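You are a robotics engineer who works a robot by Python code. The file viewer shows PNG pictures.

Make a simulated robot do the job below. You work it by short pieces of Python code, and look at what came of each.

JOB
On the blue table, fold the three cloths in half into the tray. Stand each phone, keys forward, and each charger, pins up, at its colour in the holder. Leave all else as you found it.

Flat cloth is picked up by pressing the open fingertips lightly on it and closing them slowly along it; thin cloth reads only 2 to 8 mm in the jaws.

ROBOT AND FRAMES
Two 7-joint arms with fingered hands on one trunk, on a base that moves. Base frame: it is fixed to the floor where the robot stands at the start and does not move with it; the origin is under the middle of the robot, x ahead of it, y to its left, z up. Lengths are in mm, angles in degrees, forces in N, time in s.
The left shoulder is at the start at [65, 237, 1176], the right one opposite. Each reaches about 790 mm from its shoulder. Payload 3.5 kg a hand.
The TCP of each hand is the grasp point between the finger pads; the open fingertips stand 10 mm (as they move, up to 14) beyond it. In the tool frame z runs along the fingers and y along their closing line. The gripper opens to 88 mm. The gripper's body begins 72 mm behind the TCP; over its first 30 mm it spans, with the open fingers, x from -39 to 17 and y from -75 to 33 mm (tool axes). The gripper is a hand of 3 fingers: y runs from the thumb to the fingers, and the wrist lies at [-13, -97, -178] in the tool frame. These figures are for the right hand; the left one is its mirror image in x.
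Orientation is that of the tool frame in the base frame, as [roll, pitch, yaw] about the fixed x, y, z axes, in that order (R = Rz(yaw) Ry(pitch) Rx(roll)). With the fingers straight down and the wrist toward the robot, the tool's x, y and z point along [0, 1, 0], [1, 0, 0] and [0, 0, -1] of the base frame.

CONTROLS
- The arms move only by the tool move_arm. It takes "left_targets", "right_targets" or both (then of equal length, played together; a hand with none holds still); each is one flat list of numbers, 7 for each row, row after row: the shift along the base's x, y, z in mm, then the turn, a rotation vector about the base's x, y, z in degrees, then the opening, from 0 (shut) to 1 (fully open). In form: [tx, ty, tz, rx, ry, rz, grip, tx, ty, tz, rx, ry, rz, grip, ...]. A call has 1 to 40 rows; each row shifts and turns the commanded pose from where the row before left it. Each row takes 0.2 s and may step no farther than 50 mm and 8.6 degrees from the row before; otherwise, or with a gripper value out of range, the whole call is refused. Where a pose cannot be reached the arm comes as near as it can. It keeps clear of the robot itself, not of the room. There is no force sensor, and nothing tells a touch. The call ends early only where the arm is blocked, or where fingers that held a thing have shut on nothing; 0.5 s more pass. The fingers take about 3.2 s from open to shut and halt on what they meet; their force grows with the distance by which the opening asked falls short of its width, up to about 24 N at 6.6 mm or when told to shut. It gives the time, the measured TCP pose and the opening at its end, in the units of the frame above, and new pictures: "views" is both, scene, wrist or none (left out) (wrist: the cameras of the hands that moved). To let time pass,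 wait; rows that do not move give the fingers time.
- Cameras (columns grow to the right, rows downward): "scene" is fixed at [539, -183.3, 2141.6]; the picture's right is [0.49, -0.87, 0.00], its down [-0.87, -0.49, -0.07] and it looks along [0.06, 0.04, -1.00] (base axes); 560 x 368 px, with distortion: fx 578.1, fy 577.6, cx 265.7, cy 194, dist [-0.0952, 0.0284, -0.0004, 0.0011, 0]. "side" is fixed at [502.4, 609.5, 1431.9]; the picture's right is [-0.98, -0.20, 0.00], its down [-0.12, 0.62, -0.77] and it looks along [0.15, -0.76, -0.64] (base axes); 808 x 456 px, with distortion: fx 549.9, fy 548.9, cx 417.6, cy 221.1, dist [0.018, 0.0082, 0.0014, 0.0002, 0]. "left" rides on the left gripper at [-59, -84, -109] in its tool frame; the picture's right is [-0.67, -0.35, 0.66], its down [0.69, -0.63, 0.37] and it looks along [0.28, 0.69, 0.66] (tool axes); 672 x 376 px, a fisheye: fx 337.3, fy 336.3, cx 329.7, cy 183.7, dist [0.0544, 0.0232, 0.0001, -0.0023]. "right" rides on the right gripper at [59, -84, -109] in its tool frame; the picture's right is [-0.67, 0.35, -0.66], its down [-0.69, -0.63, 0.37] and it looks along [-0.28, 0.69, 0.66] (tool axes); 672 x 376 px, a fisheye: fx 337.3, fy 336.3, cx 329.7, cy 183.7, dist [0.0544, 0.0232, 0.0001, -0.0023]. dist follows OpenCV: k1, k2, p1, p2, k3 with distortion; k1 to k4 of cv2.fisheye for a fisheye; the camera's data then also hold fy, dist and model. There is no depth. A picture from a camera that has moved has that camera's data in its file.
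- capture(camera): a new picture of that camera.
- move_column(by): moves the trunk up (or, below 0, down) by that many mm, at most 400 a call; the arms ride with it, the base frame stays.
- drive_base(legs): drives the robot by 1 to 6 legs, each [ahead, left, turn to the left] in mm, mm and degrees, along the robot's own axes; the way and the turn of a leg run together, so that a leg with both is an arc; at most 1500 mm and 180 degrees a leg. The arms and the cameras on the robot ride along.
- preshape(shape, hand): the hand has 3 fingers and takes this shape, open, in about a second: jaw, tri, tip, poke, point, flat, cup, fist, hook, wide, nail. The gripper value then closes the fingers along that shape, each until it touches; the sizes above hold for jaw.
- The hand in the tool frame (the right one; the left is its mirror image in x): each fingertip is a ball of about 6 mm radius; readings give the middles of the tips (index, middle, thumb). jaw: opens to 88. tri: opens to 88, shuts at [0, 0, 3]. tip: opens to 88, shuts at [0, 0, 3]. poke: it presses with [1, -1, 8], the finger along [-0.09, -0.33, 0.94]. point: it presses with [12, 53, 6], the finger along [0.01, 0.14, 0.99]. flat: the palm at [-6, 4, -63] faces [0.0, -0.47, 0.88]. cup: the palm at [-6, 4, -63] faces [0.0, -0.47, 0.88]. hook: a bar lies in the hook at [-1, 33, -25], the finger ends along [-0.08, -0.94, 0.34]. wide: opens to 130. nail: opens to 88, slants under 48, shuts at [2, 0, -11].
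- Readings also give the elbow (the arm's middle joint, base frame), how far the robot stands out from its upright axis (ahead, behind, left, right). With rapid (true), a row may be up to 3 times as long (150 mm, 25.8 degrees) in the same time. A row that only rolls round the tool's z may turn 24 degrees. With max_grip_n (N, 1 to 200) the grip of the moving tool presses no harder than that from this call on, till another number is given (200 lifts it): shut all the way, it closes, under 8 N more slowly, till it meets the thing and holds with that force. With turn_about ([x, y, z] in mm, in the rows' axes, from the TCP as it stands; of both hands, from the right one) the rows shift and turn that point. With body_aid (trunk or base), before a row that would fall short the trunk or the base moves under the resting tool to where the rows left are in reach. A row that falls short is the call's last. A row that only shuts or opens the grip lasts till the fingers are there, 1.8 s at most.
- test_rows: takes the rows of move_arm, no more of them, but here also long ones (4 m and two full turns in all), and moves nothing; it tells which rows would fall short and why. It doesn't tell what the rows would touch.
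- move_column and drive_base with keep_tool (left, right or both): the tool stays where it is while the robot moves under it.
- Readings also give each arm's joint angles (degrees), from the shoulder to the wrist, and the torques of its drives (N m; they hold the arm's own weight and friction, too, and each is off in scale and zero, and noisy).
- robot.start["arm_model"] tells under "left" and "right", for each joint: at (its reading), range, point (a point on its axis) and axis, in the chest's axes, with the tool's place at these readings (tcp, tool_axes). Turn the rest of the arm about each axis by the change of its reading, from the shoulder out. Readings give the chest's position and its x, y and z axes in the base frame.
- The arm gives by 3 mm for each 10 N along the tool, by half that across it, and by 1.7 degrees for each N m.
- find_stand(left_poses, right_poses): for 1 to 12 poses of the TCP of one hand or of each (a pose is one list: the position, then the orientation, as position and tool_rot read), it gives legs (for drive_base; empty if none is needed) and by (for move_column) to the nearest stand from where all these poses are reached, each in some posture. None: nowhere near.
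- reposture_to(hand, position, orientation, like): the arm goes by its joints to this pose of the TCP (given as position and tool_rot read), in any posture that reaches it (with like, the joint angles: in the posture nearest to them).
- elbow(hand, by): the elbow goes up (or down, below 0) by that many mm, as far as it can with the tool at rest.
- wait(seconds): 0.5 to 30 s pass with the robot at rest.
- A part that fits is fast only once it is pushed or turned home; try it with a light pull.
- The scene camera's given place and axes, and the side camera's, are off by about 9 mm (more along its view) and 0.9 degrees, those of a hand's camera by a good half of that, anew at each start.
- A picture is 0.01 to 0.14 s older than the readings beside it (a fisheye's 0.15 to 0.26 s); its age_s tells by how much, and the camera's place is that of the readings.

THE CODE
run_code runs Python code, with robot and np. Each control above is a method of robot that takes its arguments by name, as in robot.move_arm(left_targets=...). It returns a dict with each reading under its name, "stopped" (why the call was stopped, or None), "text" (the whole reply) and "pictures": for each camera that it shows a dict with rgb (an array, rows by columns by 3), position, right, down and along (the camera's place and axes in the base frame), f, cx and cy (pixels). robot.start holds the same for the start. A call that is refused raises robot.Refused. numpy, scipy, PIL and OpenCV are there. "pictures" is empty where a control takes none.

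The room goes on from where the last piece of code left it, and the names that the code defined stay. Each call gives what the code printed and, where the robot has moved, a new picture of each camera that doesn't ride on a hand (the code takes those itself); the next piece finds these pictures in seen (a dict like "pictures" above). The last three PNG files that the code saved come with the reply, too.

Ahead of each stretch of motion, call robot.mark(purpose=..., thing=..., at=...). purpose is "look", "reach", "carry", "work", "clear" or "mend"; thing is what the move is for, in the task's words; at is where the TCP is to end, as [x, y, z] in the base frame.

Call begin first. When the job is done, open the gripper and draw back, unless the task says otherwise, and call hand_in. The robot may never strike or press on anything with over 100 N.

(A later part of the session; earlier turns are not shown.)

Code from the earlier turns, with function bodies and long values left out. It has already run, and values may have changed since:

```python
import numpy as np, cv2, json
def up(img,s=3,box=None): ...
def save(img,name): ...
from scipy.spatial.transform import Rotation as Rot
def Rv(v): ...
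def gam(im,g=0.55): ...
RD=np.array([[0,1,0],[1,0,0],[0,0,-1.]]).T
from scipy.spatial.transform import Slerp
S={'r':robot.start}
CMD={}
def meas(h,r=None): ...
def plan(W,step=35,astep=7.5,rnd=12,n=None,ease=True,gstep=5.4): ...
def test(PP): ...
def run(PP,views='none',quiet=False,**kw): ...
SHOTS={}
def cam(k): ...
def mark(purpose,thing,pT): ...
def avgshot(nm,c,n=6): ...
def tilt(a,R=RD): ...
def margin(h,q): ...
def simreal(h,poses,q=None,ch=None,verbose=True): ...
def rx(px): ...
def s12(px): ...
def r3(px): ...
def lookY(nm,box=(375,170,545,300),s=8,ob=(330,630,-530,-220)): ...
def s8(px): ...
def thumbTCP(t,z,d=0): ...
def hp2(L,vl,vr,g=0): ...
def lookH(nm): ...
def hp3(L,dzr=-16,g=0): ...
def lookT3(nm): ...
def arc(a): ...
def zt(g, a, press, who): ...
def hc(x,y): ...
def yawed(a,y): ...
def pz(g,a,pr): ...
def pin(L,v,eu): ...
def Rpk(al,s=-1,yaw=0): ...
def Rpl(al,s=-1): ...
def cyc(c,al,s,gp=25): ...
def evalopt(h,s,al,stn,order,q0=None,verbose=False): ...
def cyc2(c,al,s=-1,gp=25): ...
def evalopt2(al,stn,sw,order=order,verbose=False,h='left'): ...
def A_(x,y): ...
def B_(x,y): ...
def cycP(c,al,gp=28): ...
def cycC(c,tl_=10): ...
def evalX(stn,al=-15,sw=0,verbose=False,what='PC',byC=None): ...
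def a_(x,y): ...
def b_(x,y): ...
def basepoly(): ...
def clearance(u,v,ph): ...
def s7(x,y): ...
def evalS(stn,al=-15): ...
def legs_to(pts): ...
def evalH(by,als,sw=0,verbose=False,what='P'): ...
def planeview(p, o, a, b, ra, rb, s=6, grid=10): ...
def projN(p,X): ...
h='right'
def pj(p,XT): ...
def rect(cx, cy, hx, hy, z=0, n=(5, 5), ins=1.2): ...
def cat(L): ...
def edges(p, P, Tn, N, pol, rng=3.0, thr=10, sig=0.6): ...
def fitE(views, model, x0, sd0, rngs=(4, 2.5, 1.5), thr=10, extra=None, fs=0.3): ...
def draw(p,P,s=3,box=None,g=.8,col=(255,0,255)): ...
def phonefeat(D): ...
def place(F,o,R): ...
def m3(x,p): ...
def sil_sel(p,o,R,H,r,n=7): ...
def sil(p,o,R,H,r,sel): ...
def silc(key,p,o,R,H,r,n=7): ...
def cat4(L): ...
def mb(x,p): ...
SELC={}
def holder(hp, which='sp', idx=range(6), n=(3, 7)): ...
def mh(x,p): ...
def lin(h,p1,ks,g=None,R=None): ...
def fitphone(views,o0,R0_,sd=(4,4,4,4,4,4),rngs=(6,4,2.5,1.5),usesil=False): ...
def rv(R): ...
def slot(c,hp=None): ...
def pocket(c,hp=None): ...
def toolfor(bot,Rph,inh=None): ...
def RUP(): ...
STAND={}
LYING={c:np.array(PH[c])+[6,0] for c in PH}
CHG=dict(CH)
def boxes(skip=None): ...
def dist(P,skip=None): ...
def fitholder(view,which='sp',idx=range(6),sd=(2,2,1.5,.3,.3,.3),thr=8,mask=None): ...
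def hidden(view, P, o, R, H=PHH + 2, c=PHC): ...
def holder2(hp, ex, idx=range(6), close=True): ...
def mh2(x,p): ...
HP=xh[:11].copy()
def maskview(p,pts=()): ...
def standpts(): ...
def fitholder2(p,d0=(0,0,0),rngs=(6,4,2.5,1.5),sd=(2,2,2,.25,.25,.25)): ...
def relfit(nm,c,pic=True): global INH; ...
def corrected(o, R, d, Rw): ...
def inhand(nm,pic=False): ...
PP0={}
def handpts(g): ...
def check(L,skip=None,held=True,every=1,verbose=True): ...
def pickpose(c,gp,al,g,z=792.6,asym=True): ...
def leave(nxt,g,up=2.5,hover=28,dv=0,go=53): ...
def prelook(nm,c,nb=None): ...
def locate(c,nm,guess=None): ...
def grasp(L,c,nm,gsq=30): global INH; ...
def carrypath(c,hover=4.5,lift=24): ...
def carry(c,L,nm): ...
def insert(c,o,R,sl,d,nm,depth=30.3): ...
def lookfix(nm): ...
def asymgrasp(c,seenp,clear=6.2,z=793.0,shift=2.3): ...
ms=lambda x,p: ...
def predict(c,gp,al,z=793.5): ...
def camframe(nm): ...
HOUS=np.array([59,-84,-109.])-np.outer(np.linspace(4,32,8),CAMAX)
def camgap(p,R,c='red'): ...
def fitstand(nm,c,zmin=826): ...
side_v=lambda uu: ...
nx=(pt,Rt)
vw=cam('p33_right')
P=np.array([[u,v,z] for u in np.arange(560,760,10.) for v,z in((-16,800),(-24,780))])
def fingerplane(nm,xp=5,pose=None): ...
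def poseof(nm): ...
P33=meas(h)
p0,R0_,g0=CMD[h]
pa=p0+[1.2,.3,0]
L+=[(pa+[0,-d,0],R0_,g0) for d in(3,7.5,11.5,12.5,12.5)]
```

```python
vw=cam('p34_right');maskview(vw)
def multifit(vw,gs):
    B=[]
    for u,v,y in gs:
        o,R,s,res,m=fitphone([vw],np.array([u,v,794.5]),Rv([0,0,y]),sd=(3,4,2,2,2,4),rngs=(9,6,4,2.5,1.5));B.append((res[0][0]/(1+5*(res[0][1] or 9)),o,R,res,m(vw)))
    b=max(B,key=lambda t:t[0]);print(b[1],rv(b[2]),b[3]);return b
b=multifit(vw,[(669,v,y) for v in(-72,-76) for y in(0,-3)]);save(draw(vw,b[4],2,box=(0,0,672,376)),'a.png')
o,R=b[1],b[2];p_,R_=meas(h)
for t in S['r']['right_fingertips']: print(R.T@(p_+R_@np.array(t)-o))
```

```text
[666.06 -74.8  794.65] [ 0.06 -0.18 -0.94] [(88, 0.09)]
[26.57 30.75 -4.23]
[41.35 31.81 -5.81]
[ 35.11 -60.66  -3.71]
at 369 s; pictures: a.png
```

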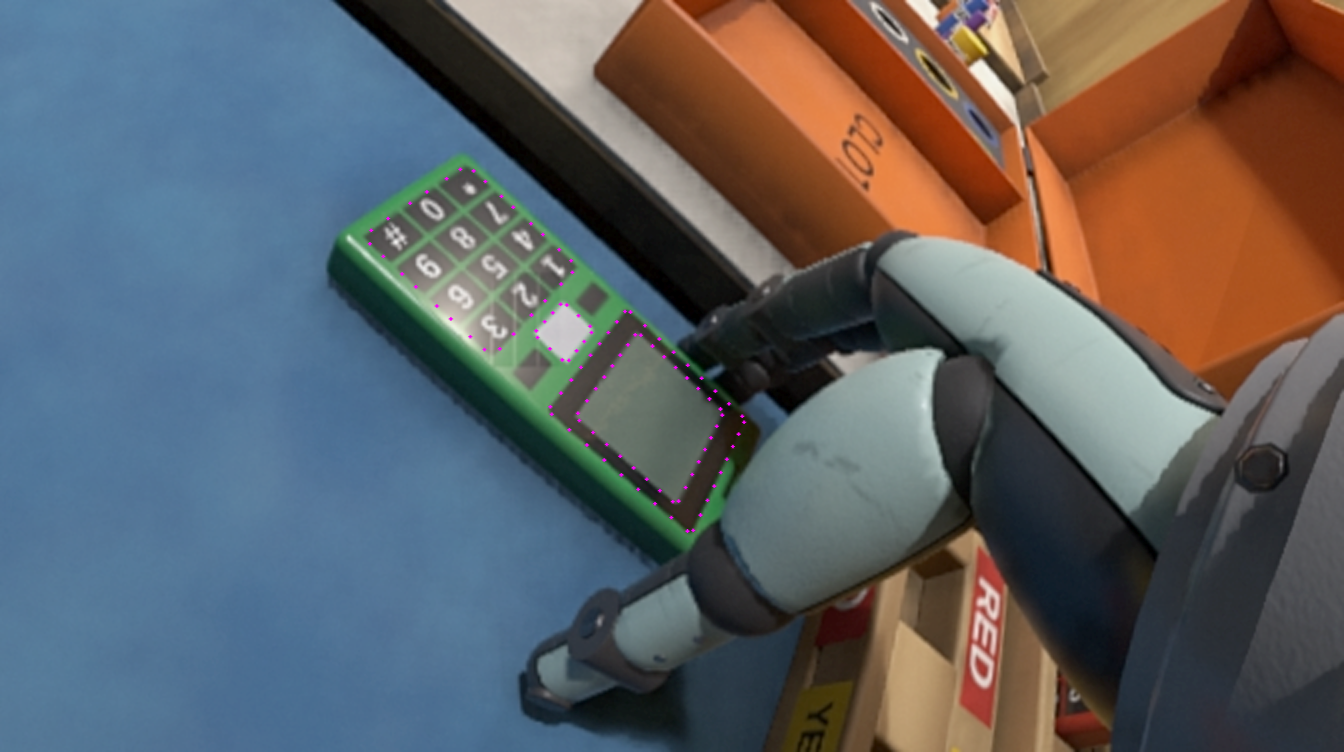

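```python
PP0['green']=np.array([o[0],o[1],rv(R)[2]]);LYING['green']=o[:2]
p0,R0_,g0=CMD[h];err=meas(h)[0]-p0
pt,Rt=pickpose('green',33,-6,54,z=793,asym=False);pt=pt-[err[0],1.3,err[2]];print(p0,pt)
Rm=Slerp([0,1],Rot.from_matrix([R0_,Rt]));ASYM=False
L=[(p0+(pt-p0)*k,Rm(k).as_matrix(),g) for k,g in((.2,76),(.45,70.6),(.7,65.2),(.9,59.8),(1,54.4),(1,49),(1,43.6),(1,39),(1,34),(1,30))]
r=grasp(L,'green','p35')
```

```text
[700.   -90.39 792.  ] [699.45 -76.64 792.  ]
right at [698.71 -75.7  792.8 ] err [-0.74  0.94  0.8 ] rot [ 0.    0.1  -0.16] open 36.4 elbow [ 470.8 -307.5  967. ] q [41.0, 24.2, 1.0, 60.4, 86.6, -97.5, -28.2]
   tips [[5.3, 25.7, 2.5], [-10.4, 26.1, 4.2], [-0.5, -27.2, 2.6]] tq [12.09, 5.24, 2.35, 5.11, 0.36, 0.4, 0.07]
t 372.1 chest [  89.26 -142.92 1176.2 ] travel [-253.0, 202.0]
green [666.47 -75.78 794.95] [ 0.14 -0.31 -0.91] [(80, 0.12)] in hand [32.28 -0.7   1.29]
at 372 s; pictures: scene, side, a.png
```

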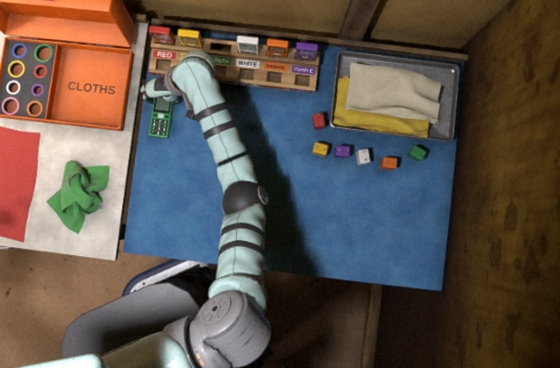

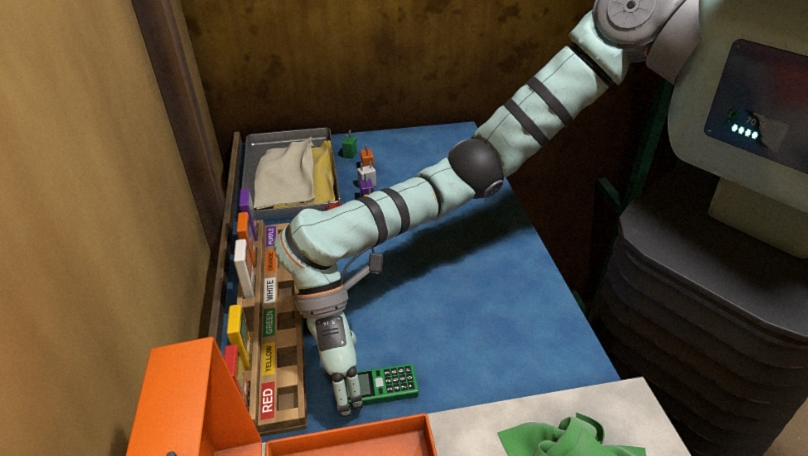

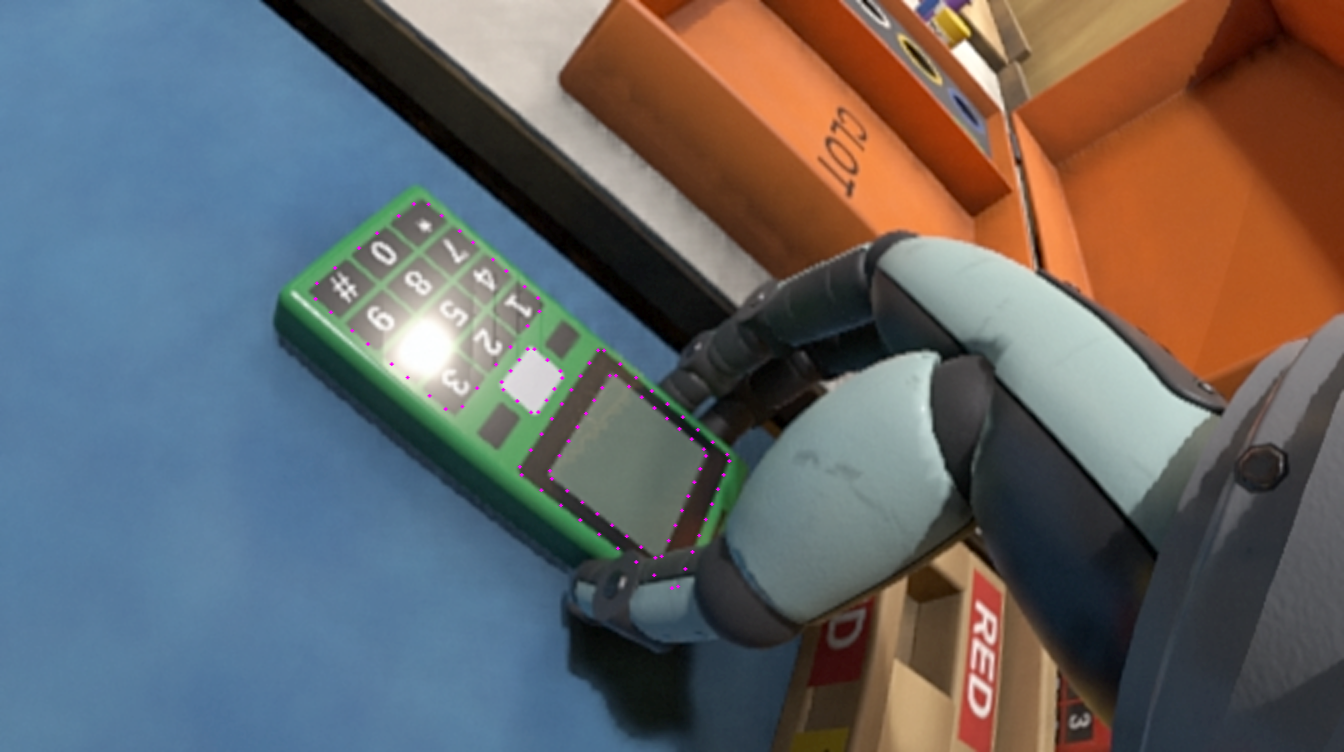

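```python
L=carrypath('green'); check(L,'green')
pt,Rt=toolfor(slot('green')+[0,0,-30.3],RUP());print(pt,(HOUS@Rt.T+pt)[[0,-1]],pt+Rt@[-13,-97,-178])
```

```text
[699. -77. 797.] 30 e 0 d 538 m 47 el [ 474. -306.  970.] obj (4, 'table') hand (6, 'table') cam (131, 'table')
[700. -77. 808.] 30 e 0 d 533 m 48 el [ 475. -309.  970.] obj (15, 'table') hand (18, 'table') cam (142, 'table')
[703. -82. 822.] 30 e 0 d 522 m 49 el [ 473. -319.  968.] obj (24, 'table') hand (33, 'table') cam (154, 'table')
[710. -93. 838.] 30 e 0 d 501 m 51 el [ 467. -335.  962.] obj (31, 'table') hand (40, 'front') cam (163, 'table')
[ 717. -105.  855.] 30 e 0 d 480 m 52 el [ 459. -351.  957.] obj (37, 'table') hand (49, 'front') cam (170, 'table')
[ 725. -117.  871.] 30 e 0 d 461 m 53 el [ 452. -364.  952.] obj (44, 'table') hand (63, 'front') cam (176, 'table')
[ 732. -129.  887.] 30 e 0 d 443 m 50 el [ 443. -375.  947.] obj (51, 'table') hand (75, 'front') cam (180, 'table')
[ 740. -140.  900.] 30 e 0 d 429 m 46 el [ 433. -383.  940.] obj (56, 'table') hand (68, 'st_yellow') cam (178, 'table')
[ 747. -150.  905.] 30 e 0 d 419 m 43 el [ 419. -388.  931.] obj (54, 'table') hand (63, 'st_yellow') cam (169, 'table')
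[ 755. -159.  909.] 30 e 0 d 412 m 41 el [ 405. -392.  923.] obj (51, 'front') hand (58, 'st_yellow') cam (158, 'table')
[ 762. -169.  913.] 30 e 0 d 408 m 40 el [ 391. -396.  916.] obj (36, 'front') hand (55, 'st_yellow') cam (146, 'table')
[ 770. -178.  916.] 30 e 0 d 408 m 40 el [ 379. -402.  911.] obj (27, 'front') hand (52, 'st_yellow') cam (134, 'table')
[ 777. -188.  920.] 30 e 0 d 412 m 41 el [ 370. -410.  909.] obj (27, 'front') hand (47, 'st_yellow') cam (122, 'table')
[ 786. -196.  923.] 30 e 0 d 420 m 44 el [ 367. -422.  912.] obj (29, 'front') hand (40, 'st_yellow') cam (110, 'table')
[ 802. -200.  921.] 30 e 0 d 438 m 48 el [ 378. -432.  921.] obj (16, 'back') hand (28, 'st_yellow') cam (100, 'table')
[ 820. -200.  916.] 30 e 0 d 457 m 54 el [ 395. -438.  933.] obj (9, 'back') hand (17, 'st_yellow') cam (84, 'front')
[ 829. -200.  912.] 30 e 0 d 467 m 57 el [ 405. -442.  942.] obj (6, 'back') hand (10, 'st_yellow') cam (74, 'front')
[ 830. -200.  911.] 30 e 0 d 469 m 58 el [ 408. -443.  944.] obj (4, 'back') hand (9, 'st_yellow') cam (72, 'front')
[ 830. -200.  911.] 30 e 0 d 469 m 58 el [ 408. -443.  944.] obj (4, 'back') hand (9, 'st_yellow') cam (72, 'front')
[ 829.29 -198.23  875.87] [[ 711.14 -284.18  828.29]
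 [ 691.7  -303.47  822.46]] [ 653.31 -294.35  908.32]
at 372 s; pictures: none, as the robot has not moved
```

```python
o,R,sl,out=carry('green',L,'p36')
for c in('yellow','white'):
    x,s,res,P,vw=fitstand('p36',c);print(c,x,res)
```

```text
right at [ 830.12 -198.96  911.2 ] err [-0.37  1.07  0.53] rot [-0.09  0.09  0.22] open 36.0 elbow [ 403.54 -439.8   940.  ] q [15.6, 37.0, -0.4, 87.0, 57.8, -13.2, -100.3]
   tips [[5.3, 25.7, 2.5], [-9.0, 26.1, 3.5], [-0.5, -27.2, 2.6]] tq [8.65, 6.83, 4.08, 4.86, 0.0, 0.71, 0.07]
t 376.6 chest [  88.91 -143.75 1176.1 ] travel [-253.0, 202.0]
foot [ 834.54 -199.48  825.02] turn [0.18 0.95 0.23] [(81, 0.09)] | holder shift [ 0.48 -0.21  1.24 -0.24 -0.08 -0.04] [(45, 0.22)] slot seen [ 835.07 -199.31  821.79] 
  -> slot-foot [ 0.53  0.17 -3.22]
   side slot-foot [ 0.98  0.35 -3.24] [0.17 0.67 0.46] [(24, 0.16)]
   scene slot-foot [ 0.54 -0.74 -3.27] [0.28 0.22 0.5 ] [(48, 0.18)]
yellow [ 1.31 -0.28  0.54 -0.17 -0.03 -0.6 ] [(89, 0.06)]
white [ 0.75 -0.57  0.79 -0.05 -0.28 -0.02] [(64, 0.15)]
at 377 s; pictures: scene, side, b.png, a.png
```

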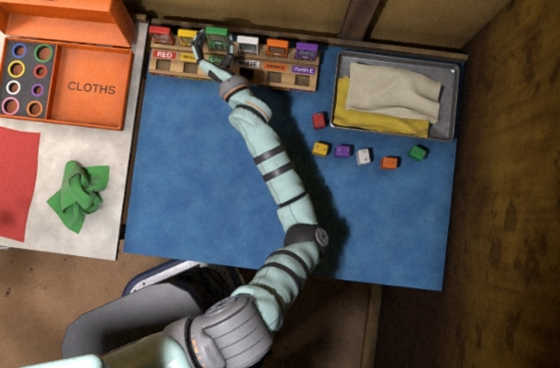

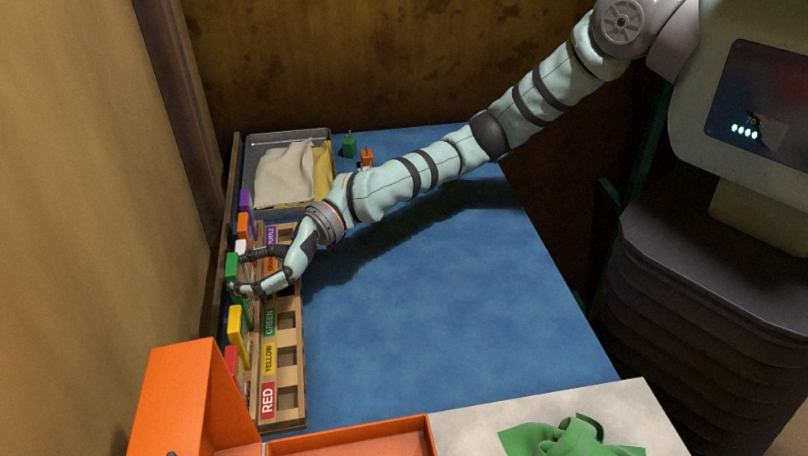

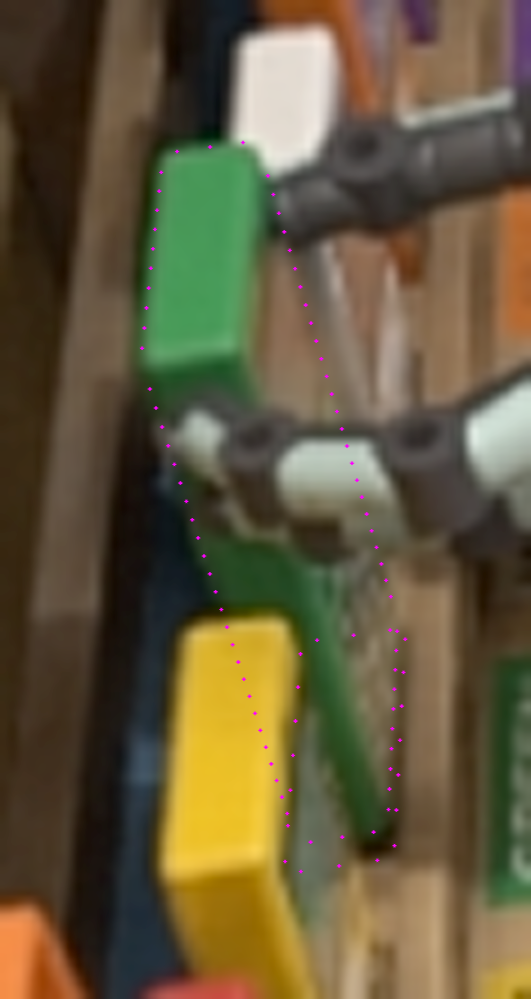

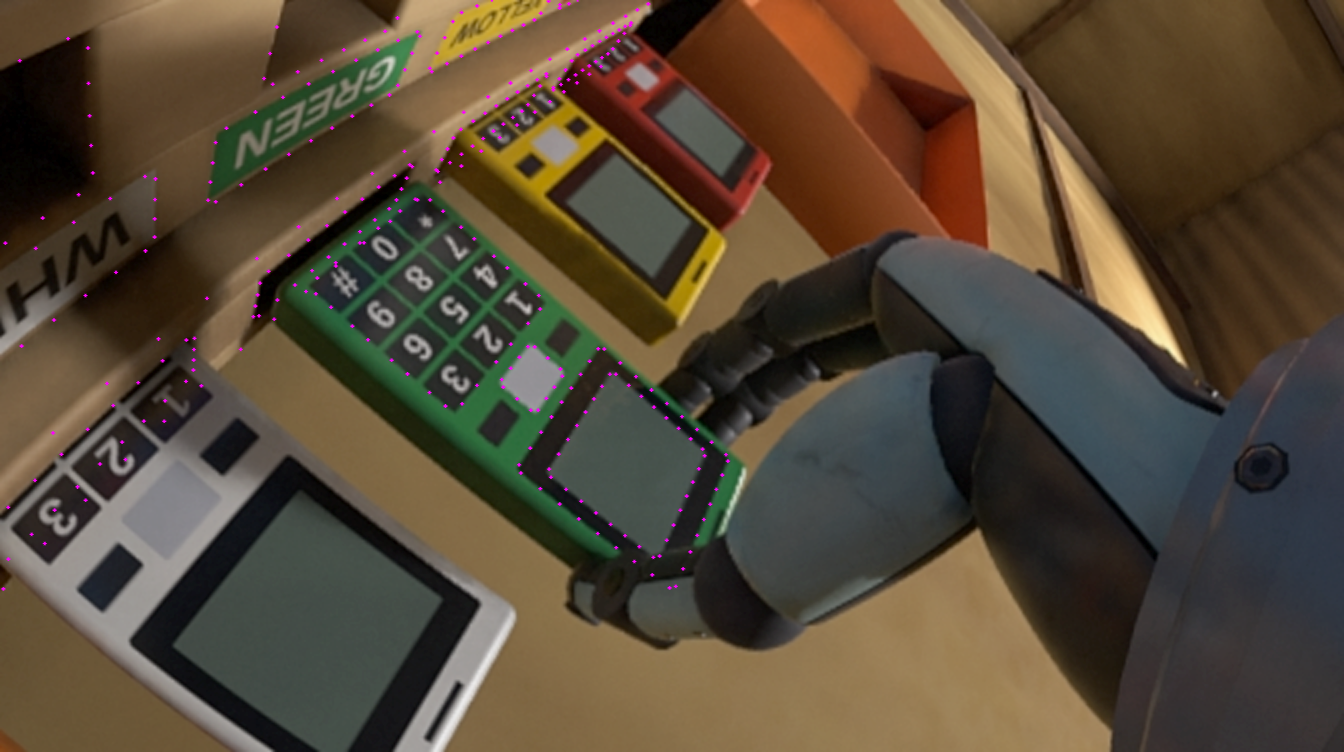

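```python
ok=insert('green',o,R,sl,(0.5,-0.2),'p37',depth=31.0);print(ok)
```

```text
right at [ 828.29 -198.41  901.4 ] err [-1.28  1.53  1.03] rot [0.28 0.14 0.44] open 36.0 elbow [ 403.84 -444.26  942.  ] q [15.2, 38.1, -3.2, 85.5, 58.1, -8.4, -102.1]
   tips [[5.3, 25.7, 2.5], [-9.0, 26.1, 3.5], [-0.5, -27.2, 2.6]] tq [8.52, 7.82, 3.88, 4.66, 0.03, 0.84, 0.02]
t 377.8 chest [  88.91 -143.75 1176.1 ] travel [-253.0, 202.0]
moved in hand [-0.09 -0.17  0.17 -0.44 -0.12 -0.09] [(80, 0.1)] foot [ 834.09 -199.23  815.49] turn [-0.07 -0.07  0.13]
right at [ 828.43 -199.12  877.2 ] err [-1.14  0.83  0.83] rot [0.17 0.14 0.34] open 36.0 elbow [ 411.91 -450.88  951.  ] q [16.0, 41.3, -10.1, 81.3, 58.8, 0.0, -103.1]
   tips [[5.3, 25.7, 2.5], [-9.0, 26.1, 3.5], [-0.5, -27.2, 2.6]] tq [8.94, 7.79, 4.46, 4.23, 0.02, 0.84, 0.05]
t 379.0 chest [  88.91 -143.75 1176.1 ] travel [-253.0, 202.0]
moved in hand [-0.05 -0.19  0.2  -0.34  0.05  0.12] [(72, 0.12)] foot [ 834.11 -200.01  791.29] turn [-0.07  0.1   0.25]
True
at 379 s; pictures: scene, side, a.png
```

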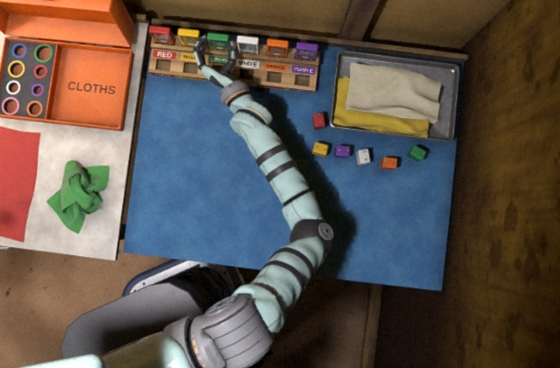

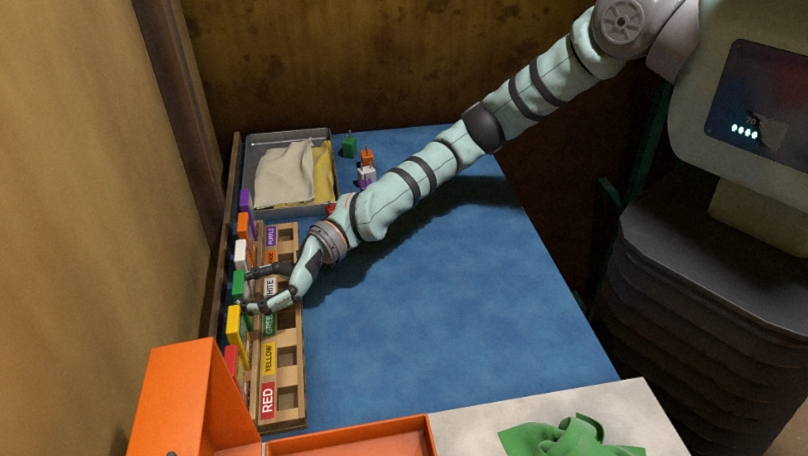

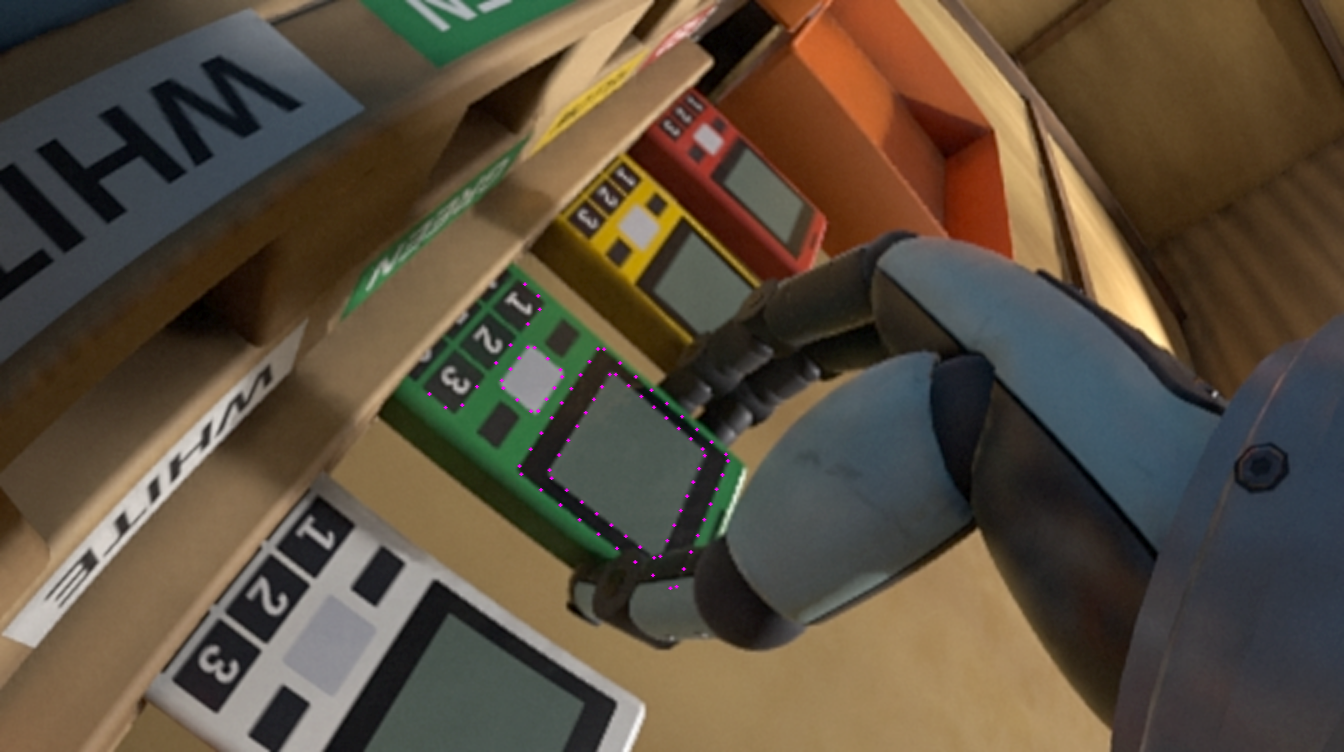

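```python
print(CHG)
CHH=np.array([11.3,15.5,19.75])
CP={c:np.array([u,v,(g-90 if c in('red','white') else g)]) for c,(u,v,g) in CHG.items()}
vs=[cam('p33_side'),cam('p33_scene')];ims=[]
for c in CP:
    SELC.clear();u,v,g=CP[c]
    m=lambda x,p:silc('c',p,np.array([x[0],x[1],800.05]),Rv([0,0,x[2]]),CHH,2,n=4)
    x,s,res=fitE(vs,m,CP[c],(3,3,5),rngs=(2,1.5,1.2),thr=12);print(c,CP[c],x,s,res)
    ims.append(np.vstack([cv2.resize(draw(p,m(x,p)[0],8,g=.7),(260,300)) for p in vs]))
save(np.hstack(ims),'a.png')
```

```text
{'red': (689.5, -446, 16), 'yellow': (625, -456.7, -9), 'purple': (626, -508, 3), 'white': (618, -557, 17), 'orange': (611.5, -618, 0), 'green': (643, -680, -22)}
red [ 689.5 -446.   -74. ] [ 690.16 -445.19  -76.08] [0.33 0.16 1.1 ] [(0, None), (33, 0.12)]
yellow [ 625.  -456.7   -9. ] [ 624.45 -455.92   -9.97] [0.27 0.18 1.08] [(4, 0.59), (30, 0.07)]
purple [ 626 -508    3] [ 629.65 -507.26    0.58] [0.3  0.42 2.04] [(4, 0.64), (18, 0.28)]
white [ 618 -557  -73] [ 618.61 -557.3   -72.09] [0.16 0.22 1.32] [(24, 0.15), (36, 0.27)]
orange [ 611.5 -618.     0. ] [ 610.05 -617.83    2.36] [0.14 0.29 0.86] [(34, 0.2), (30, 0.24)]
green [ 643 -680  -22] [ 641.35 -680.13  -24.31] [0.19 0.33 1.22] [(17, 0.08), (13, 0.14)]
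at 379 s; pictures: a.png
```

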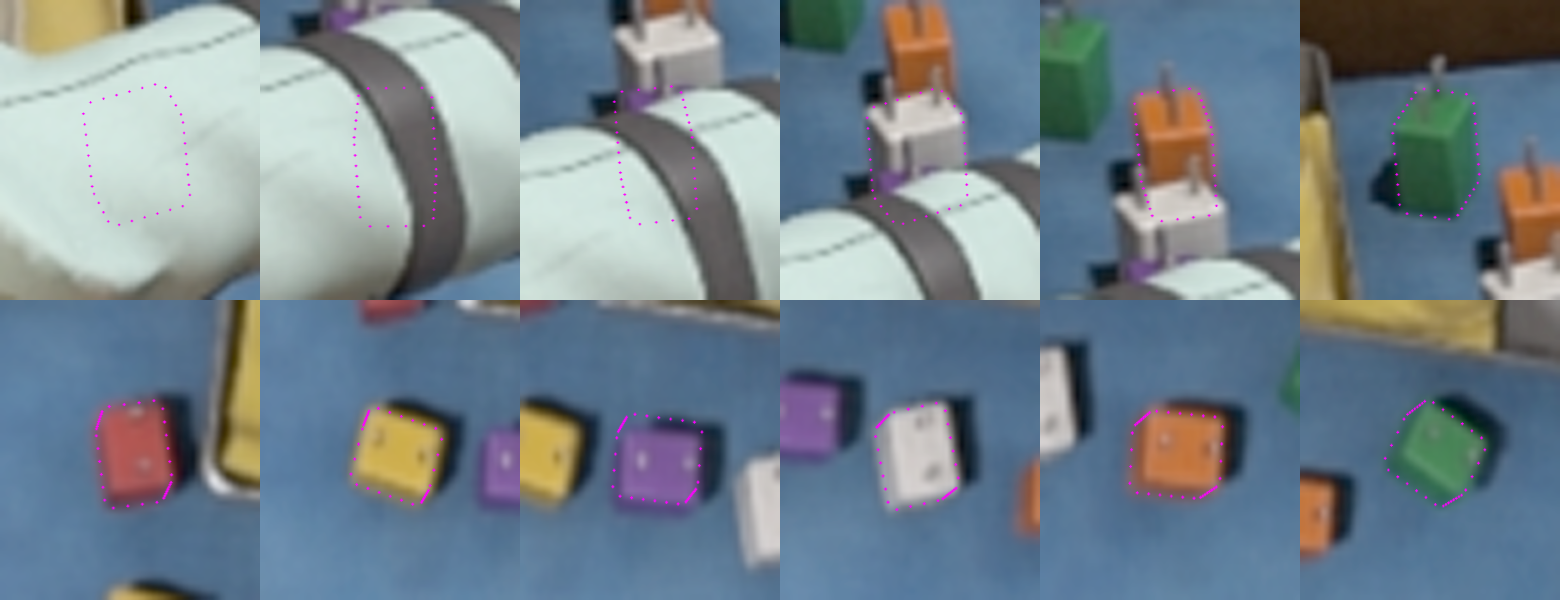

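```python
CP['purple']=np.array([626.5,-507.5,2.]);CP['red']=np.array([690,-445.3,-75.5]);CP['yellow']=np.array([624.6,-456,-9.5]);CP['white']=np.array([618.5,-557.3,-72.3]);CP['orange']=np.array([610.3,-618,1.5]);CP['green']=np.array([641.6,-680,-24.])
WIDEC={'red','white'};TN=15;AW=10
def relR(c): return Rpk(AW,1) if c in WIDEC else tilt(TN)
def gopen(c): return 41. if c in WIDEC else 33.
def ggrip(c): return 23. if c in WIDEC else 14.5
def relp(c):
    # TCP relative to the charger's centre, charger axes
    Rr=relR(c)
    return np.array([0,0,10.2])-Rr@np.array([-1. if c in WIDEC else -1.,0,3.])
def chpick(c):
    u,v,g=CP[c];Rc=Rv([0,0,g]);return np.array([u,v,800.05])+Rc@relp(c),Rc@relR(c)
def chplace(c,gap):
    Rc=Rv([0,0,HP[2]]);return pocket(c)+[0,0,gap+19.75]+Rc@relp(c),Rc@relR(c)
def legs(c,start):
    pk,Rk=chpick(c);pl,Rl=chplace(c,4);ps,_=chplace(c,-14.5);p0,R0_=start
    Rm=Slerp([0,1],Rot.from_matrix([R0_,Rk]));Rn=Slerp([0,1],Rot.from_matrix([Rk,Rl]));go=gopen(c);gg=ggrip(c)
    A=[(p0+[-8,0,36],R0_,go),((.5*(p0[0]+pk[0])-10,.5*(p0[1]+pk[1]),885),Rm(.5).as_matrix(),go),(pk+[0,0,55],Rm(.97).as_matrix(),go),(pk,Rk,go)]
    B=[(pk+[0,0,35],Rk,gg),((.5*(pk[0]+pl[0])-5,.5*(pk[1]+pl[1]),885),Rn(.5).as_matrix(),gg),(pl+[-25,0,20],Rn(.97).as_matrix(),gg),(pl,Rl,gg),(ps,Rl,gg)]
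    return A,B,(ps,Rl)
def simorder(order,verbose=True):
    keep=CMD[h];q=np.array(S['r']['right_joint angles']);start=(CMD[h][0]+[-30,0,-20],CMD[h][1]);worst=99
    for c in order:
        A,B,start=legs(c,start)
        for nm,W in(('to',A),('put',B)):
            L=plan({h:W},step=36)[h];o=simreal(h,L,q=q,verbose=False);q=o[-1][0];CMD[h]=L[-1]
            m=min(margin(h,a[0]) for a in o);worst=min(worst,m)
            if verbose: print(c,nm,len(L),'e',round(max(a[1] for a in o)),'m',round(m),'d',round(max(np.linalg.norm(a[2][5]-a[2][1]) for a in o)),'elz',round(min(a[2][3][2] for a in o)),'el',o[-1][2][3].round(),'q',q.round())
    CMD[h]=keep;return worst
print(RD,relp('red'),relp('yellow'))
simorder(['red','white','yellow','purple','orange','green'])
print(robot.start['arm_model']['right'])
```

```text
[[ 0.  1.  0.]
 [ 1.  0.  0.]
 [ 0.  0. -1.]] [-1.51  0.   12.98] [-0.78  1.   13.1 ]
red to 19 e 0 m 14 d 480 elz 875 el [ 403. -243.  926.] q [  41.   -0.   84.  104.   26. -100.  -35.]
red put 17 e 0 m 16 d 558 elz 928 el [ 477. -201. 1012.] q [ 60.   7.  52.  49.  37. -98. -60.]
white to 21 e 0 m 16 d 556 elz 927 el [ 424. -304.  927.] q [  39.   12.  103.  104.   43. -119.  -46.]
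white put 16 e 0 m 16 d 537 elz 929 el [ 488. -273.  991.] q [  52.   17.   67.   60.   51. -125.  -64.]
yellow to 18 e 0 m 11 d 533 elz 942 el [ 377. -178.  942.] q [ 49. -12. 109. 121.  36. -88. -40.]
yellow put 17 e 0 m 5 d 474 elz 943 el [ 413.  -64. 1127.] q [ 96. -15. 136.  84.  -9. -25. -76.]
purple to 18 e 0 m 5 d 472 elz 1065 el [ 530. -260. 1065.] q [  72.   25.  142.  111.   26. -111.  -79.]
purple put 12 e 0 m 5 d 447 elz 1054 el [ 491. -176. 1054.] q [ 75.   6. 121.  93.   9. -70. -65.]
orange to 15 e 0 m 7 d 445 elz 1035 el [ 519. -360. 1035.] q [  58.   38.  140.   95.   28. -117.  -71.]
orange put 16 e 0 m 7 d 439 elz 1038 el [ 451. -137. 1039.] q [ 73.  -5. 113.  95.   7. -63. -57.]
green to 17 e 0 m 15 d 458 elz 1014 el [ 507. -351. 1014.] q [ 54.  33. 132.  90.  19. -83. -60.]
green put 21 e 0 m 5 d 456 elz 1016 el [ 414.  -77. 1087.] q [ 87. -16. 123.  91.  -6. -40. -63.]
{'at': [19.48, 24.06, 11.29, 133.37, 78.94, -140.44, 67.05], 'range': [[-66.0, 170.0], [-23.0, 147.0], [-147.0, 147.0], [2.0, 144.0], [-164.0, 164.0], [-164.0, 164.0], [-172.0, 172.0]], 'point': [[36.7, -172.7, 1.0], [43.3, -239.8, 2.1], [73.4, -275.1, -75.4], [170.1, -359.9, -244.9], [235.3, -350.7, -175.0], [320.1, -310.1, -4.9], [358.3, -310.1, -44.6]], 'axis': [[-0.0008, -0.9553, 0.2957], [-0.9419, -0.0986, -0.3211], [0.3334, -0.3911, -0.8579], [-0.2246, -0.9167, 0.3306], [0.4367, 0.2086, 0.8751], [0.9214, -0.3378, 0.1923], [0.6933, 0.0001, -0.7207]], 'slides': [False, False, False, False, False, False, False], 'tcp': [437.7, -297.4, -169.8], 'tool_axes': [[0.0001, 1.0, 0.0003], [0.9928, -0.0001, 0.12], [0.12, 0.0003, -0.9928]]}
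at 379 s; pictures: none, as the robot has not moved
```

```python
PLACED={}
def boxes(skip=None):
    B=[('front',(759,818),(-430,-34),807),('back',(818,852),(-430,-34),821),('tray',(676,862),(-762,-472),815),('table',(330,890),(-780,-20),780),('white',(330,890),(-16,300),800),('box',(610,805),(3,300),838),('lid',(803,900),(5,300),1025),('rail',(875,930),(-780,0),810),('wall',(0,1000),(-900,-787),2000)]
    B+=[('st_'+c,(826.5,843),(slot(c)[1]-24,slot(c)[1]+24),897) for c in STAND if c!=skip]
    for c,(u,v,g) in CP.items():
        if c in PLACED: u,v=pocket(c)[:2];g=0;dz=12
        else: dz=0
        if 'ch_'+c==skip: continue
        a,b=np.abs(Rv([0,0,g]))[:2,:2]@CHH[:2];B.append(('ch_'+c,(u-a,u+a),(v-b,v+b),819.6+dz))
        a,b=np.abs(Rv([0,0,g]))[:2,:2]@[2,11.5];B.append(('pin_'+c,(u-a,u+a),(v-b,v+b),838+dz))
    return B
CCOR=np.array([[x,y,z] for x in(-11.3,0,11.3) for y in(-15.5,0,15.5) for z in(-19.75,0,19.75)])
def check2(L,skip=None,inh=None,every=1):
    o=simreal(h,L,verbose=False)
    for (p,R,g),(q,e,Pp) in list(zip(L,o))[::-1][::every][::-1]:
        ph=dist((CCOR@inh[1].T+inh[0])@R.T+p,skip) if inh else ''
        fa=np.linspace(Pp[3],Pp[5],8);d=dist(fa,skip);c_=dist(HOUS@R.T+p,skip)
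        print(np.round(p),round(g),'e',round(e),'m',round(margin(h,q)),'el',Pp[3].round(),'obj',ph,'hand',dist(handpts(g)@R.T+p,skip),'cam',(c_[0]-12,c_[1]),'arm',(d[0]-48,d[1]))
STAND['green']=1
p0,R0_,_=CMD[h];pk,Rk=chpick('red');print(pk,rv(Rk))
L=[(p0+[-1,0,-.3],R0_,36),(p0+[-2,0,-.5],R0_,41),(p0+[-3.5,0,-.5],R0_,46),(p0+[-6.5,0,0],R0_,49.5),(p0+[-15,0,2],R0_,50.5)]
keep=CMD[h];CMD[h]=L[-1];Rm=Slerp([0,1],Rot.from_matrix([R0_,Rk]))
W=[(p0+[-42,-4,8],Rm(.03).as_matrix(),50),((735,-320,888),Rm(.5).as_matrix(),46),(pk+[2,6,58],Rm(.96).as_matrix(),41),(pk+[0,0,32],Rk,41)]
L2=plan({h:W},step=[16,36,36,16],astep=7.8)[h];CMD[h]=keep
L=L+L2[1:]+[L2[-1]]*2;check2(L[3:],skip='green');test({h:L})
```

```text
[ 689.62 -443.84  813.03] [105.21 135.88  -9.2 ]
[ 823. -200.  876.] 50 e 0 m 62 el [ 406. -449.  945.] obj  hand (6, 'st_yellow') cam (29, 'table') arm (78, 'table')
[ 815. -200.  878.] 50 e 0 m 60 el [ 395. -447.  937.] obj  hand (10, 'st_white') cam (31, 'table') arm (80, 'table')
[ 795. -204.  883.] 50 e 0 m 52 el [ 362. -429.  912.] obj  hand (23, 'st_white') cam (37, 'table') arm (84, 'table')
[ 783. -215.  885.] 50 e 0 m 44 el [ 337. -404.  894.] obj  hand (36, 'st_white') cam (43, 'table') arm (66, 'table')
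[ 774. -233.  885.] 49 e 0 m 35 el [ 316. -369.  881.] obj  hand (47, 'st_white') cam (51, 'table') arm (54, 'table')
[ 766. -252.  886.] 48 e 0 m 28 el [ 303. -337.  876.] obj  hand (41, 'st_white') cam (61, 'table') arm (52, 'table')
[ 757. -271.  886.] 48 e 0 m 22 el [ 298. -309.  876.] obj  hand (45, 'st_white') cam (72, 'table') arm (53, 'table')
[ 749. -290.  887.] 47 e 0 m 18 el [ 299. -285.  878.] obj  hand (51, 'st_white') cam (86, 'table') arm (55, 'table')
[ 740. -309.  888.] 46 e 0 m 15 el [ 305. -264.  883.] obj  hand (58, 'st_white') cam (99, 'table') arm (58, 'table')
[ 732. -328.  887.] 46 e 0 m 14 el [ 315. -248.  889.] obj  hand (64, 'st_orange') cam (111, 'table') arm (62, 'table')
[ 725. -347.  884.] 45 e 0 m 13 el [ 329. -237.  896.] obj  hand (70, 'st_orange') cam (122, 'table') arm (68, 'table')
[ 718. -367.  881.] 44 e 0 m 14 el [ 346. -228.  905.] obj  hand (59, 'pin_red') cam (133, 'table') arm (77, 'table')
[ 710. -387.  878.] 43 e 0 m 16 el [ 366. -222.  915.] obj  hand (44, 'pin_red') cam (133, 'pin_yellow') arm (87, 'table')
[ 703. -406.  876.] 42 e 0 m 18 el [ 388. -220.  926.] obj  hand (32, 'pin_red') cam (133, 'pin_yellow') arm (98, 'table')
[ 696. -425.  872.] 42 e 0 m 21 el [ 411. -221.  939.] obj  hand (26, 'pin_red') cam (132, 'pin_yellow') arm (111, 'table')
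[ 692. -438.  864.] 41 e 0 m 23 el [ 423. -225.  946.] obj  hand (20, 'pin_red') cam (127, 'pin_yellow') arm (118, 'table')
[ 690. -442.  851.] 41 e 0 m 24 el [ 423. -229.  944.] obj  hand (12, 'pin_red') cam (117, 'pin_yellow') arm (116, 'table')
[ 690. -444.  845.] 41 e 0 m 24 el [ 423. -231.  943.] obj  hand (9, 'pin_red') cam (113, 'pin_yellow') arm (115, 'table')
[ 690. -444.  845.] 41 e 0 m 24 el [ 423. -231.  943.] obj  hand (9, 'pin_red') cam (113, 'pin_yellow') arm (115, 'table')
[ 690. -444.  845.] 41 e 0 m 24 el [ 423. -231.  943.] obj  hand (9, 'pin_red') cam (113, 'pin_yellow') arm (115, 'table')
TEST 23 rows: ['every row is in reach']
at 379 s; pictures: scene, side
```

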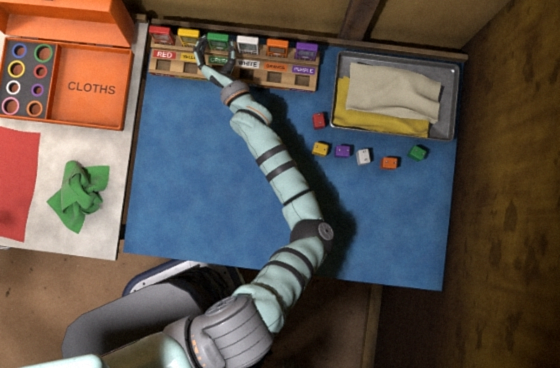

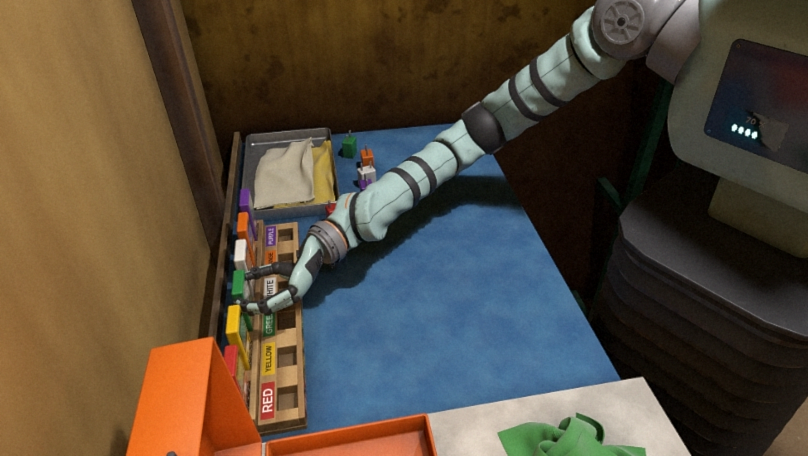

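```python
mark('reach','red charger',tuple(pk));r=run({h:L})
avgshot('c1','right',2);avgshot('c1','side',6);avgshot('c1','scene',6)
vw=cam('c1_right');SELC.clear();u,v,g=CP['red']
save(draw(vw,silc('c',vw,np.array([u,v,800.05]),Rv([0,0,g]),CHH,2,n=3)[0],2,box=(0,0,672,376),g=.7),'a.png')
v_=cam('c1_side');p_,R_=meas(h);P=handpts(41)@R_.T+p_;save(draw(v_,P,6,g=.7),'b.png')
```

```text
right at [ 688.5  -442.69  846.3 ] err [-1.13  1.16  1.27] rot [-0.17 -0.15  0.12] open 40.0 elbow [ 342.24 -381.63  892.  ] q [13.2, 14.6, 50.6, 108.1, 47.9, -104.3, 2.6]
   tips [[4.8, 25.9, 4.1], [-9.1, 25.3, 3.9], [-0.5, -27.2, 2.6]] tq [5.31, 6.14, 0.48, 5.34, 0.09, 0.35, 0.06]
t 383.6 chest [  88.21 -143.89 1176.9 ] travel [-253.0, 202.0]
at 384 s; pictures: scene, side, a.png, b.png
```

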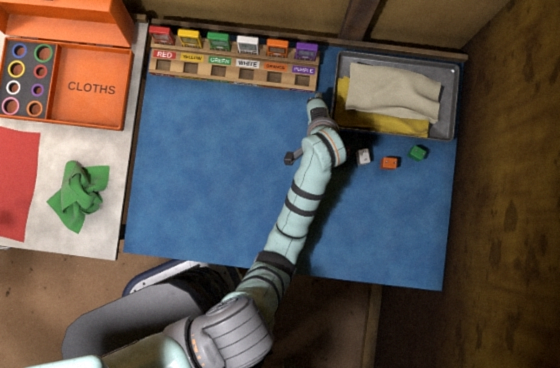

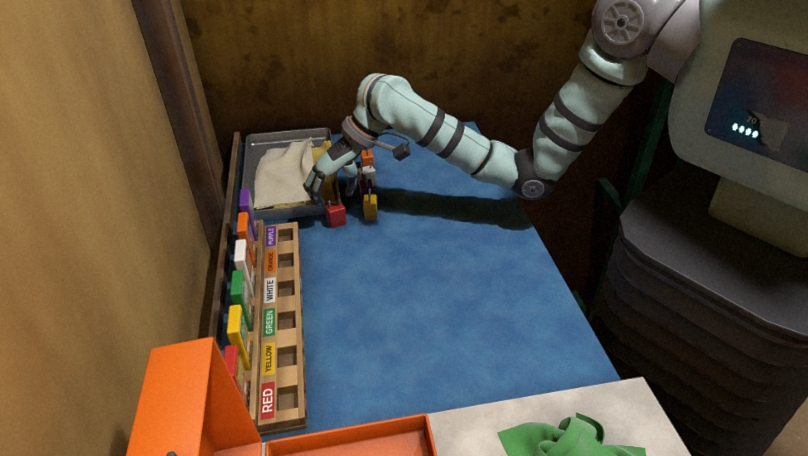

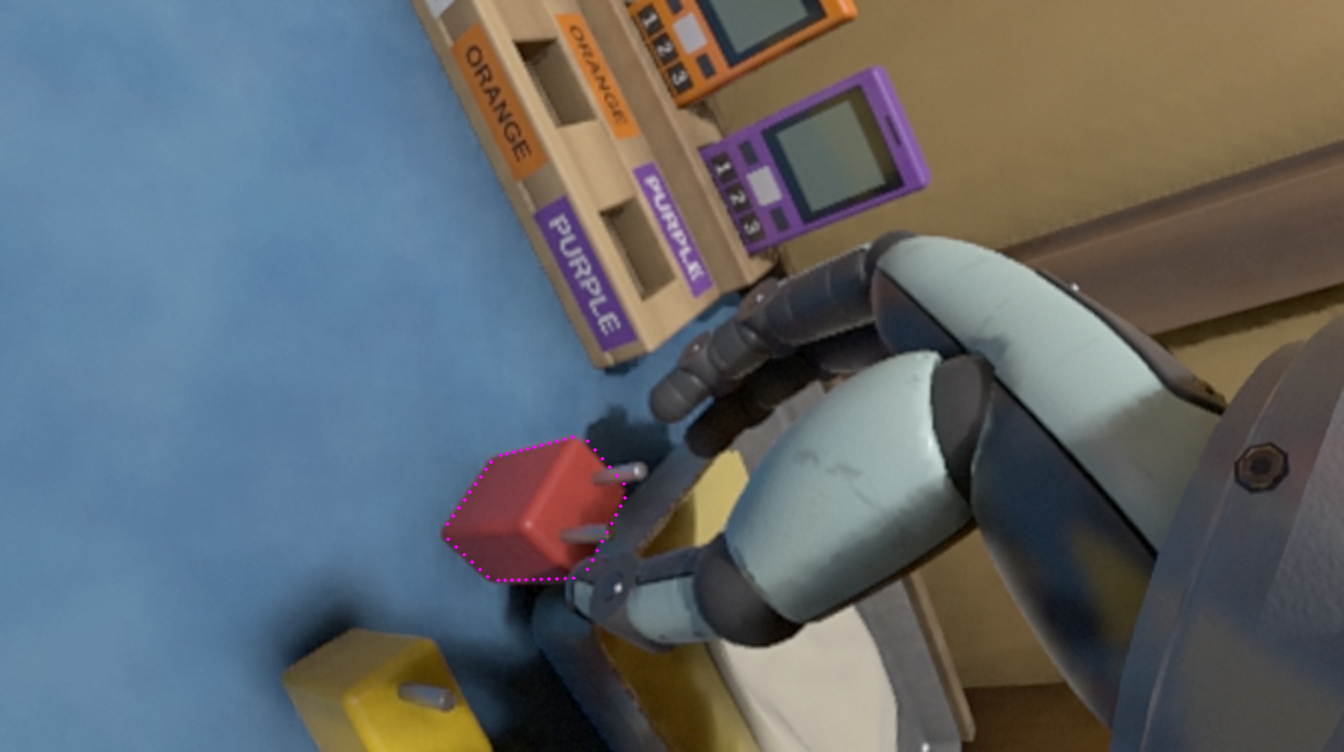

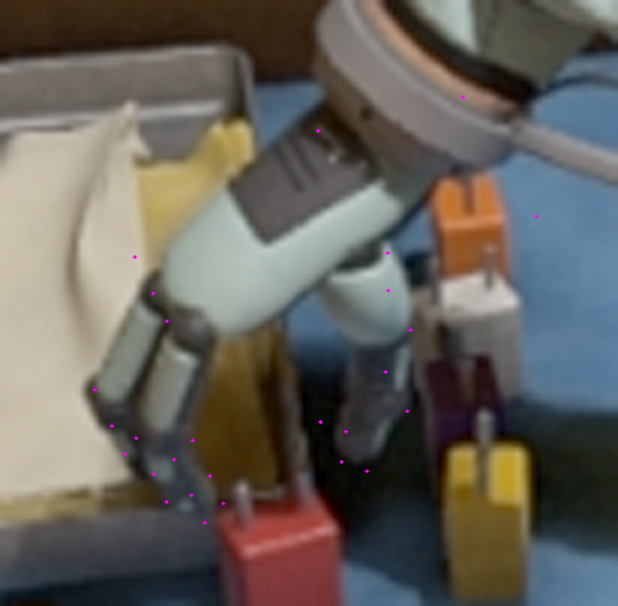

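```python
def handmask(vw):
    # mask the fingers as they stand now, from the told tips
    maskview(vw,[])
vw=cam('c1_right');maskview(vw);SELC.clear()
m=lambda x,p:silc('c',p,np.array([x[0],x[1],780.3+x[5]]),Rv([0,0,x[2]]),x[3:6],2,n=3)
x,s,res=fitE([vw,cam('c1_side')],m,np.r_[CP['red'],CHH],(3,3,5,.6,.6,.6),rngs=(4,2,1.5),thr=12);print(x,s,res)
SELC.clear();m=lambda x,p:silc('c',p,np.array([x[0],x[1],800.05+x[3]]),Rv([0,0,x[2]]),CHH,2,n=3)
x,s,res=fitE([vw],m,np.r_[CP['red'],0],(3,3,5,.5),rngs=(4,2,1.5),thr=12);print(x,s,res)
CP['red']=x[:3];pk,Rk=chpick('red');print(pk)
check2([(pk+[0,0,z],Rk,41) for z in(25,12,0)],skip='ch_red')
```

```text
[ 688.89 -445.09  -74.88   11.58   15.55   19.61] [0.11 0.13 0.41 0.13 0.08 0.12] [(34, 0.09), (30, 0.32)]
[ 688.37 -444.72  -74.52    0.44] [0.2  0.09 0.33 0.29] [(34, 0.06)]
[ 687.97 -443.27  813.03]
[ 688. -443.  838.] 41 e 0 m 38 el [ 339. -385.  891.] obj  hand (22, 'pin_yellow') cam (107, 'pin_yellow') arm (63, 'table')
[ 688. -443.  825.] 41 e 0 m 37 el [ 333. -386.  890.] obj  hand (16, 'tray') cam (96, 'pin_yellow') arm (62, 'table')
[ 688. -443.  813.] 41 e 0 m 37 el [ 329. -387.  889.] obj  hand (10, 'ch_yellow') cam (87, 'pin_yellow') arm (61, 'table')
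at 384 s; pictures: none, as the robot has not moved
```

```python
CHH=np.array([11.5,15.55,19.7]);CZ=800.1;CHN=0
def fitch(views,o0,R0,sd=(3,3,3,3,3,4),rngs=(6,4,2.5,1.5),thr=12,zmin=None):
    SELC.clear()
    def m(x,p):
        F=silc('c',p,o0+x[:3],Rv(x[3:])@R0,CHH,2,n=2.5);return F
    x,s,res=fitE(views,m,np.zeros(6),sd,rngs=rngs,thr=thr);return o0+x[:3],Rv(x[3:])@R0,s,res,(lambda p:m(x,p)[0])
def chgrasp(c,nm):
    global INC
    pk,Rk=chpick(c);p0,R0_,g0=CMD[h];err=meas(h)[0]-p0;pt=pk-err*.9;Rm=Slerp([0,1],Rot.from_matrix([R0_,Rk]))
    L=[(p0+(pt-p0)*[min(1,k*3),min(1,k*3),k],Rm(min(1,k*3)).as_matrix(),g0) for k in(.18,.45,.72,.9,.98,1)]
    gg=ggrip(c);L+=[(pt,Rk,g) for g in np.linspace(g0,gg,6)[1:]]
    r=run({h:L});avgshot(nm,'right',2);avgshot(nm,'side',4);return r
r=chgrasp('red','c2')
vw=cam('c2_right');SELC.clear();u,v,g=CP['red']
save(draw(vw,silc('c',vw,np.array([u,v,CZ]),Rv([0,0,g]),CHH,2,n=3)[0],4,box=(220,120,460,330),g=.7),'a.png')
save(gam(up(SHOTS['c2_side']['rgb'][130:240,290:400],8),.7),'b.png')
```

```text
right at [ 687.66 -442.88  813.6 ] err [-1.32  1.43  1.71] rot [-0.22  0.04  0.1 ] open 24.6 elbow [ 328.08 -384.38  888.  ] q [10.7, 13.6, 49.2, 104.4, 45.5, -96.1, -2.1]
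   tips [[3.1, 18.0, 2.9], [-9.6, 19.7, 3.2], [-0.5, -18.1, 2.0]] tq [4.99, 6.46, 0.71, 5.61, 0.14, 0.47, 0.06]
t 386.7 chest [  88.3  -143.92 1176.9 ] travel [-253.0, 202.0]
at 387 s; pictures: scene, side, a.png, b.png
```

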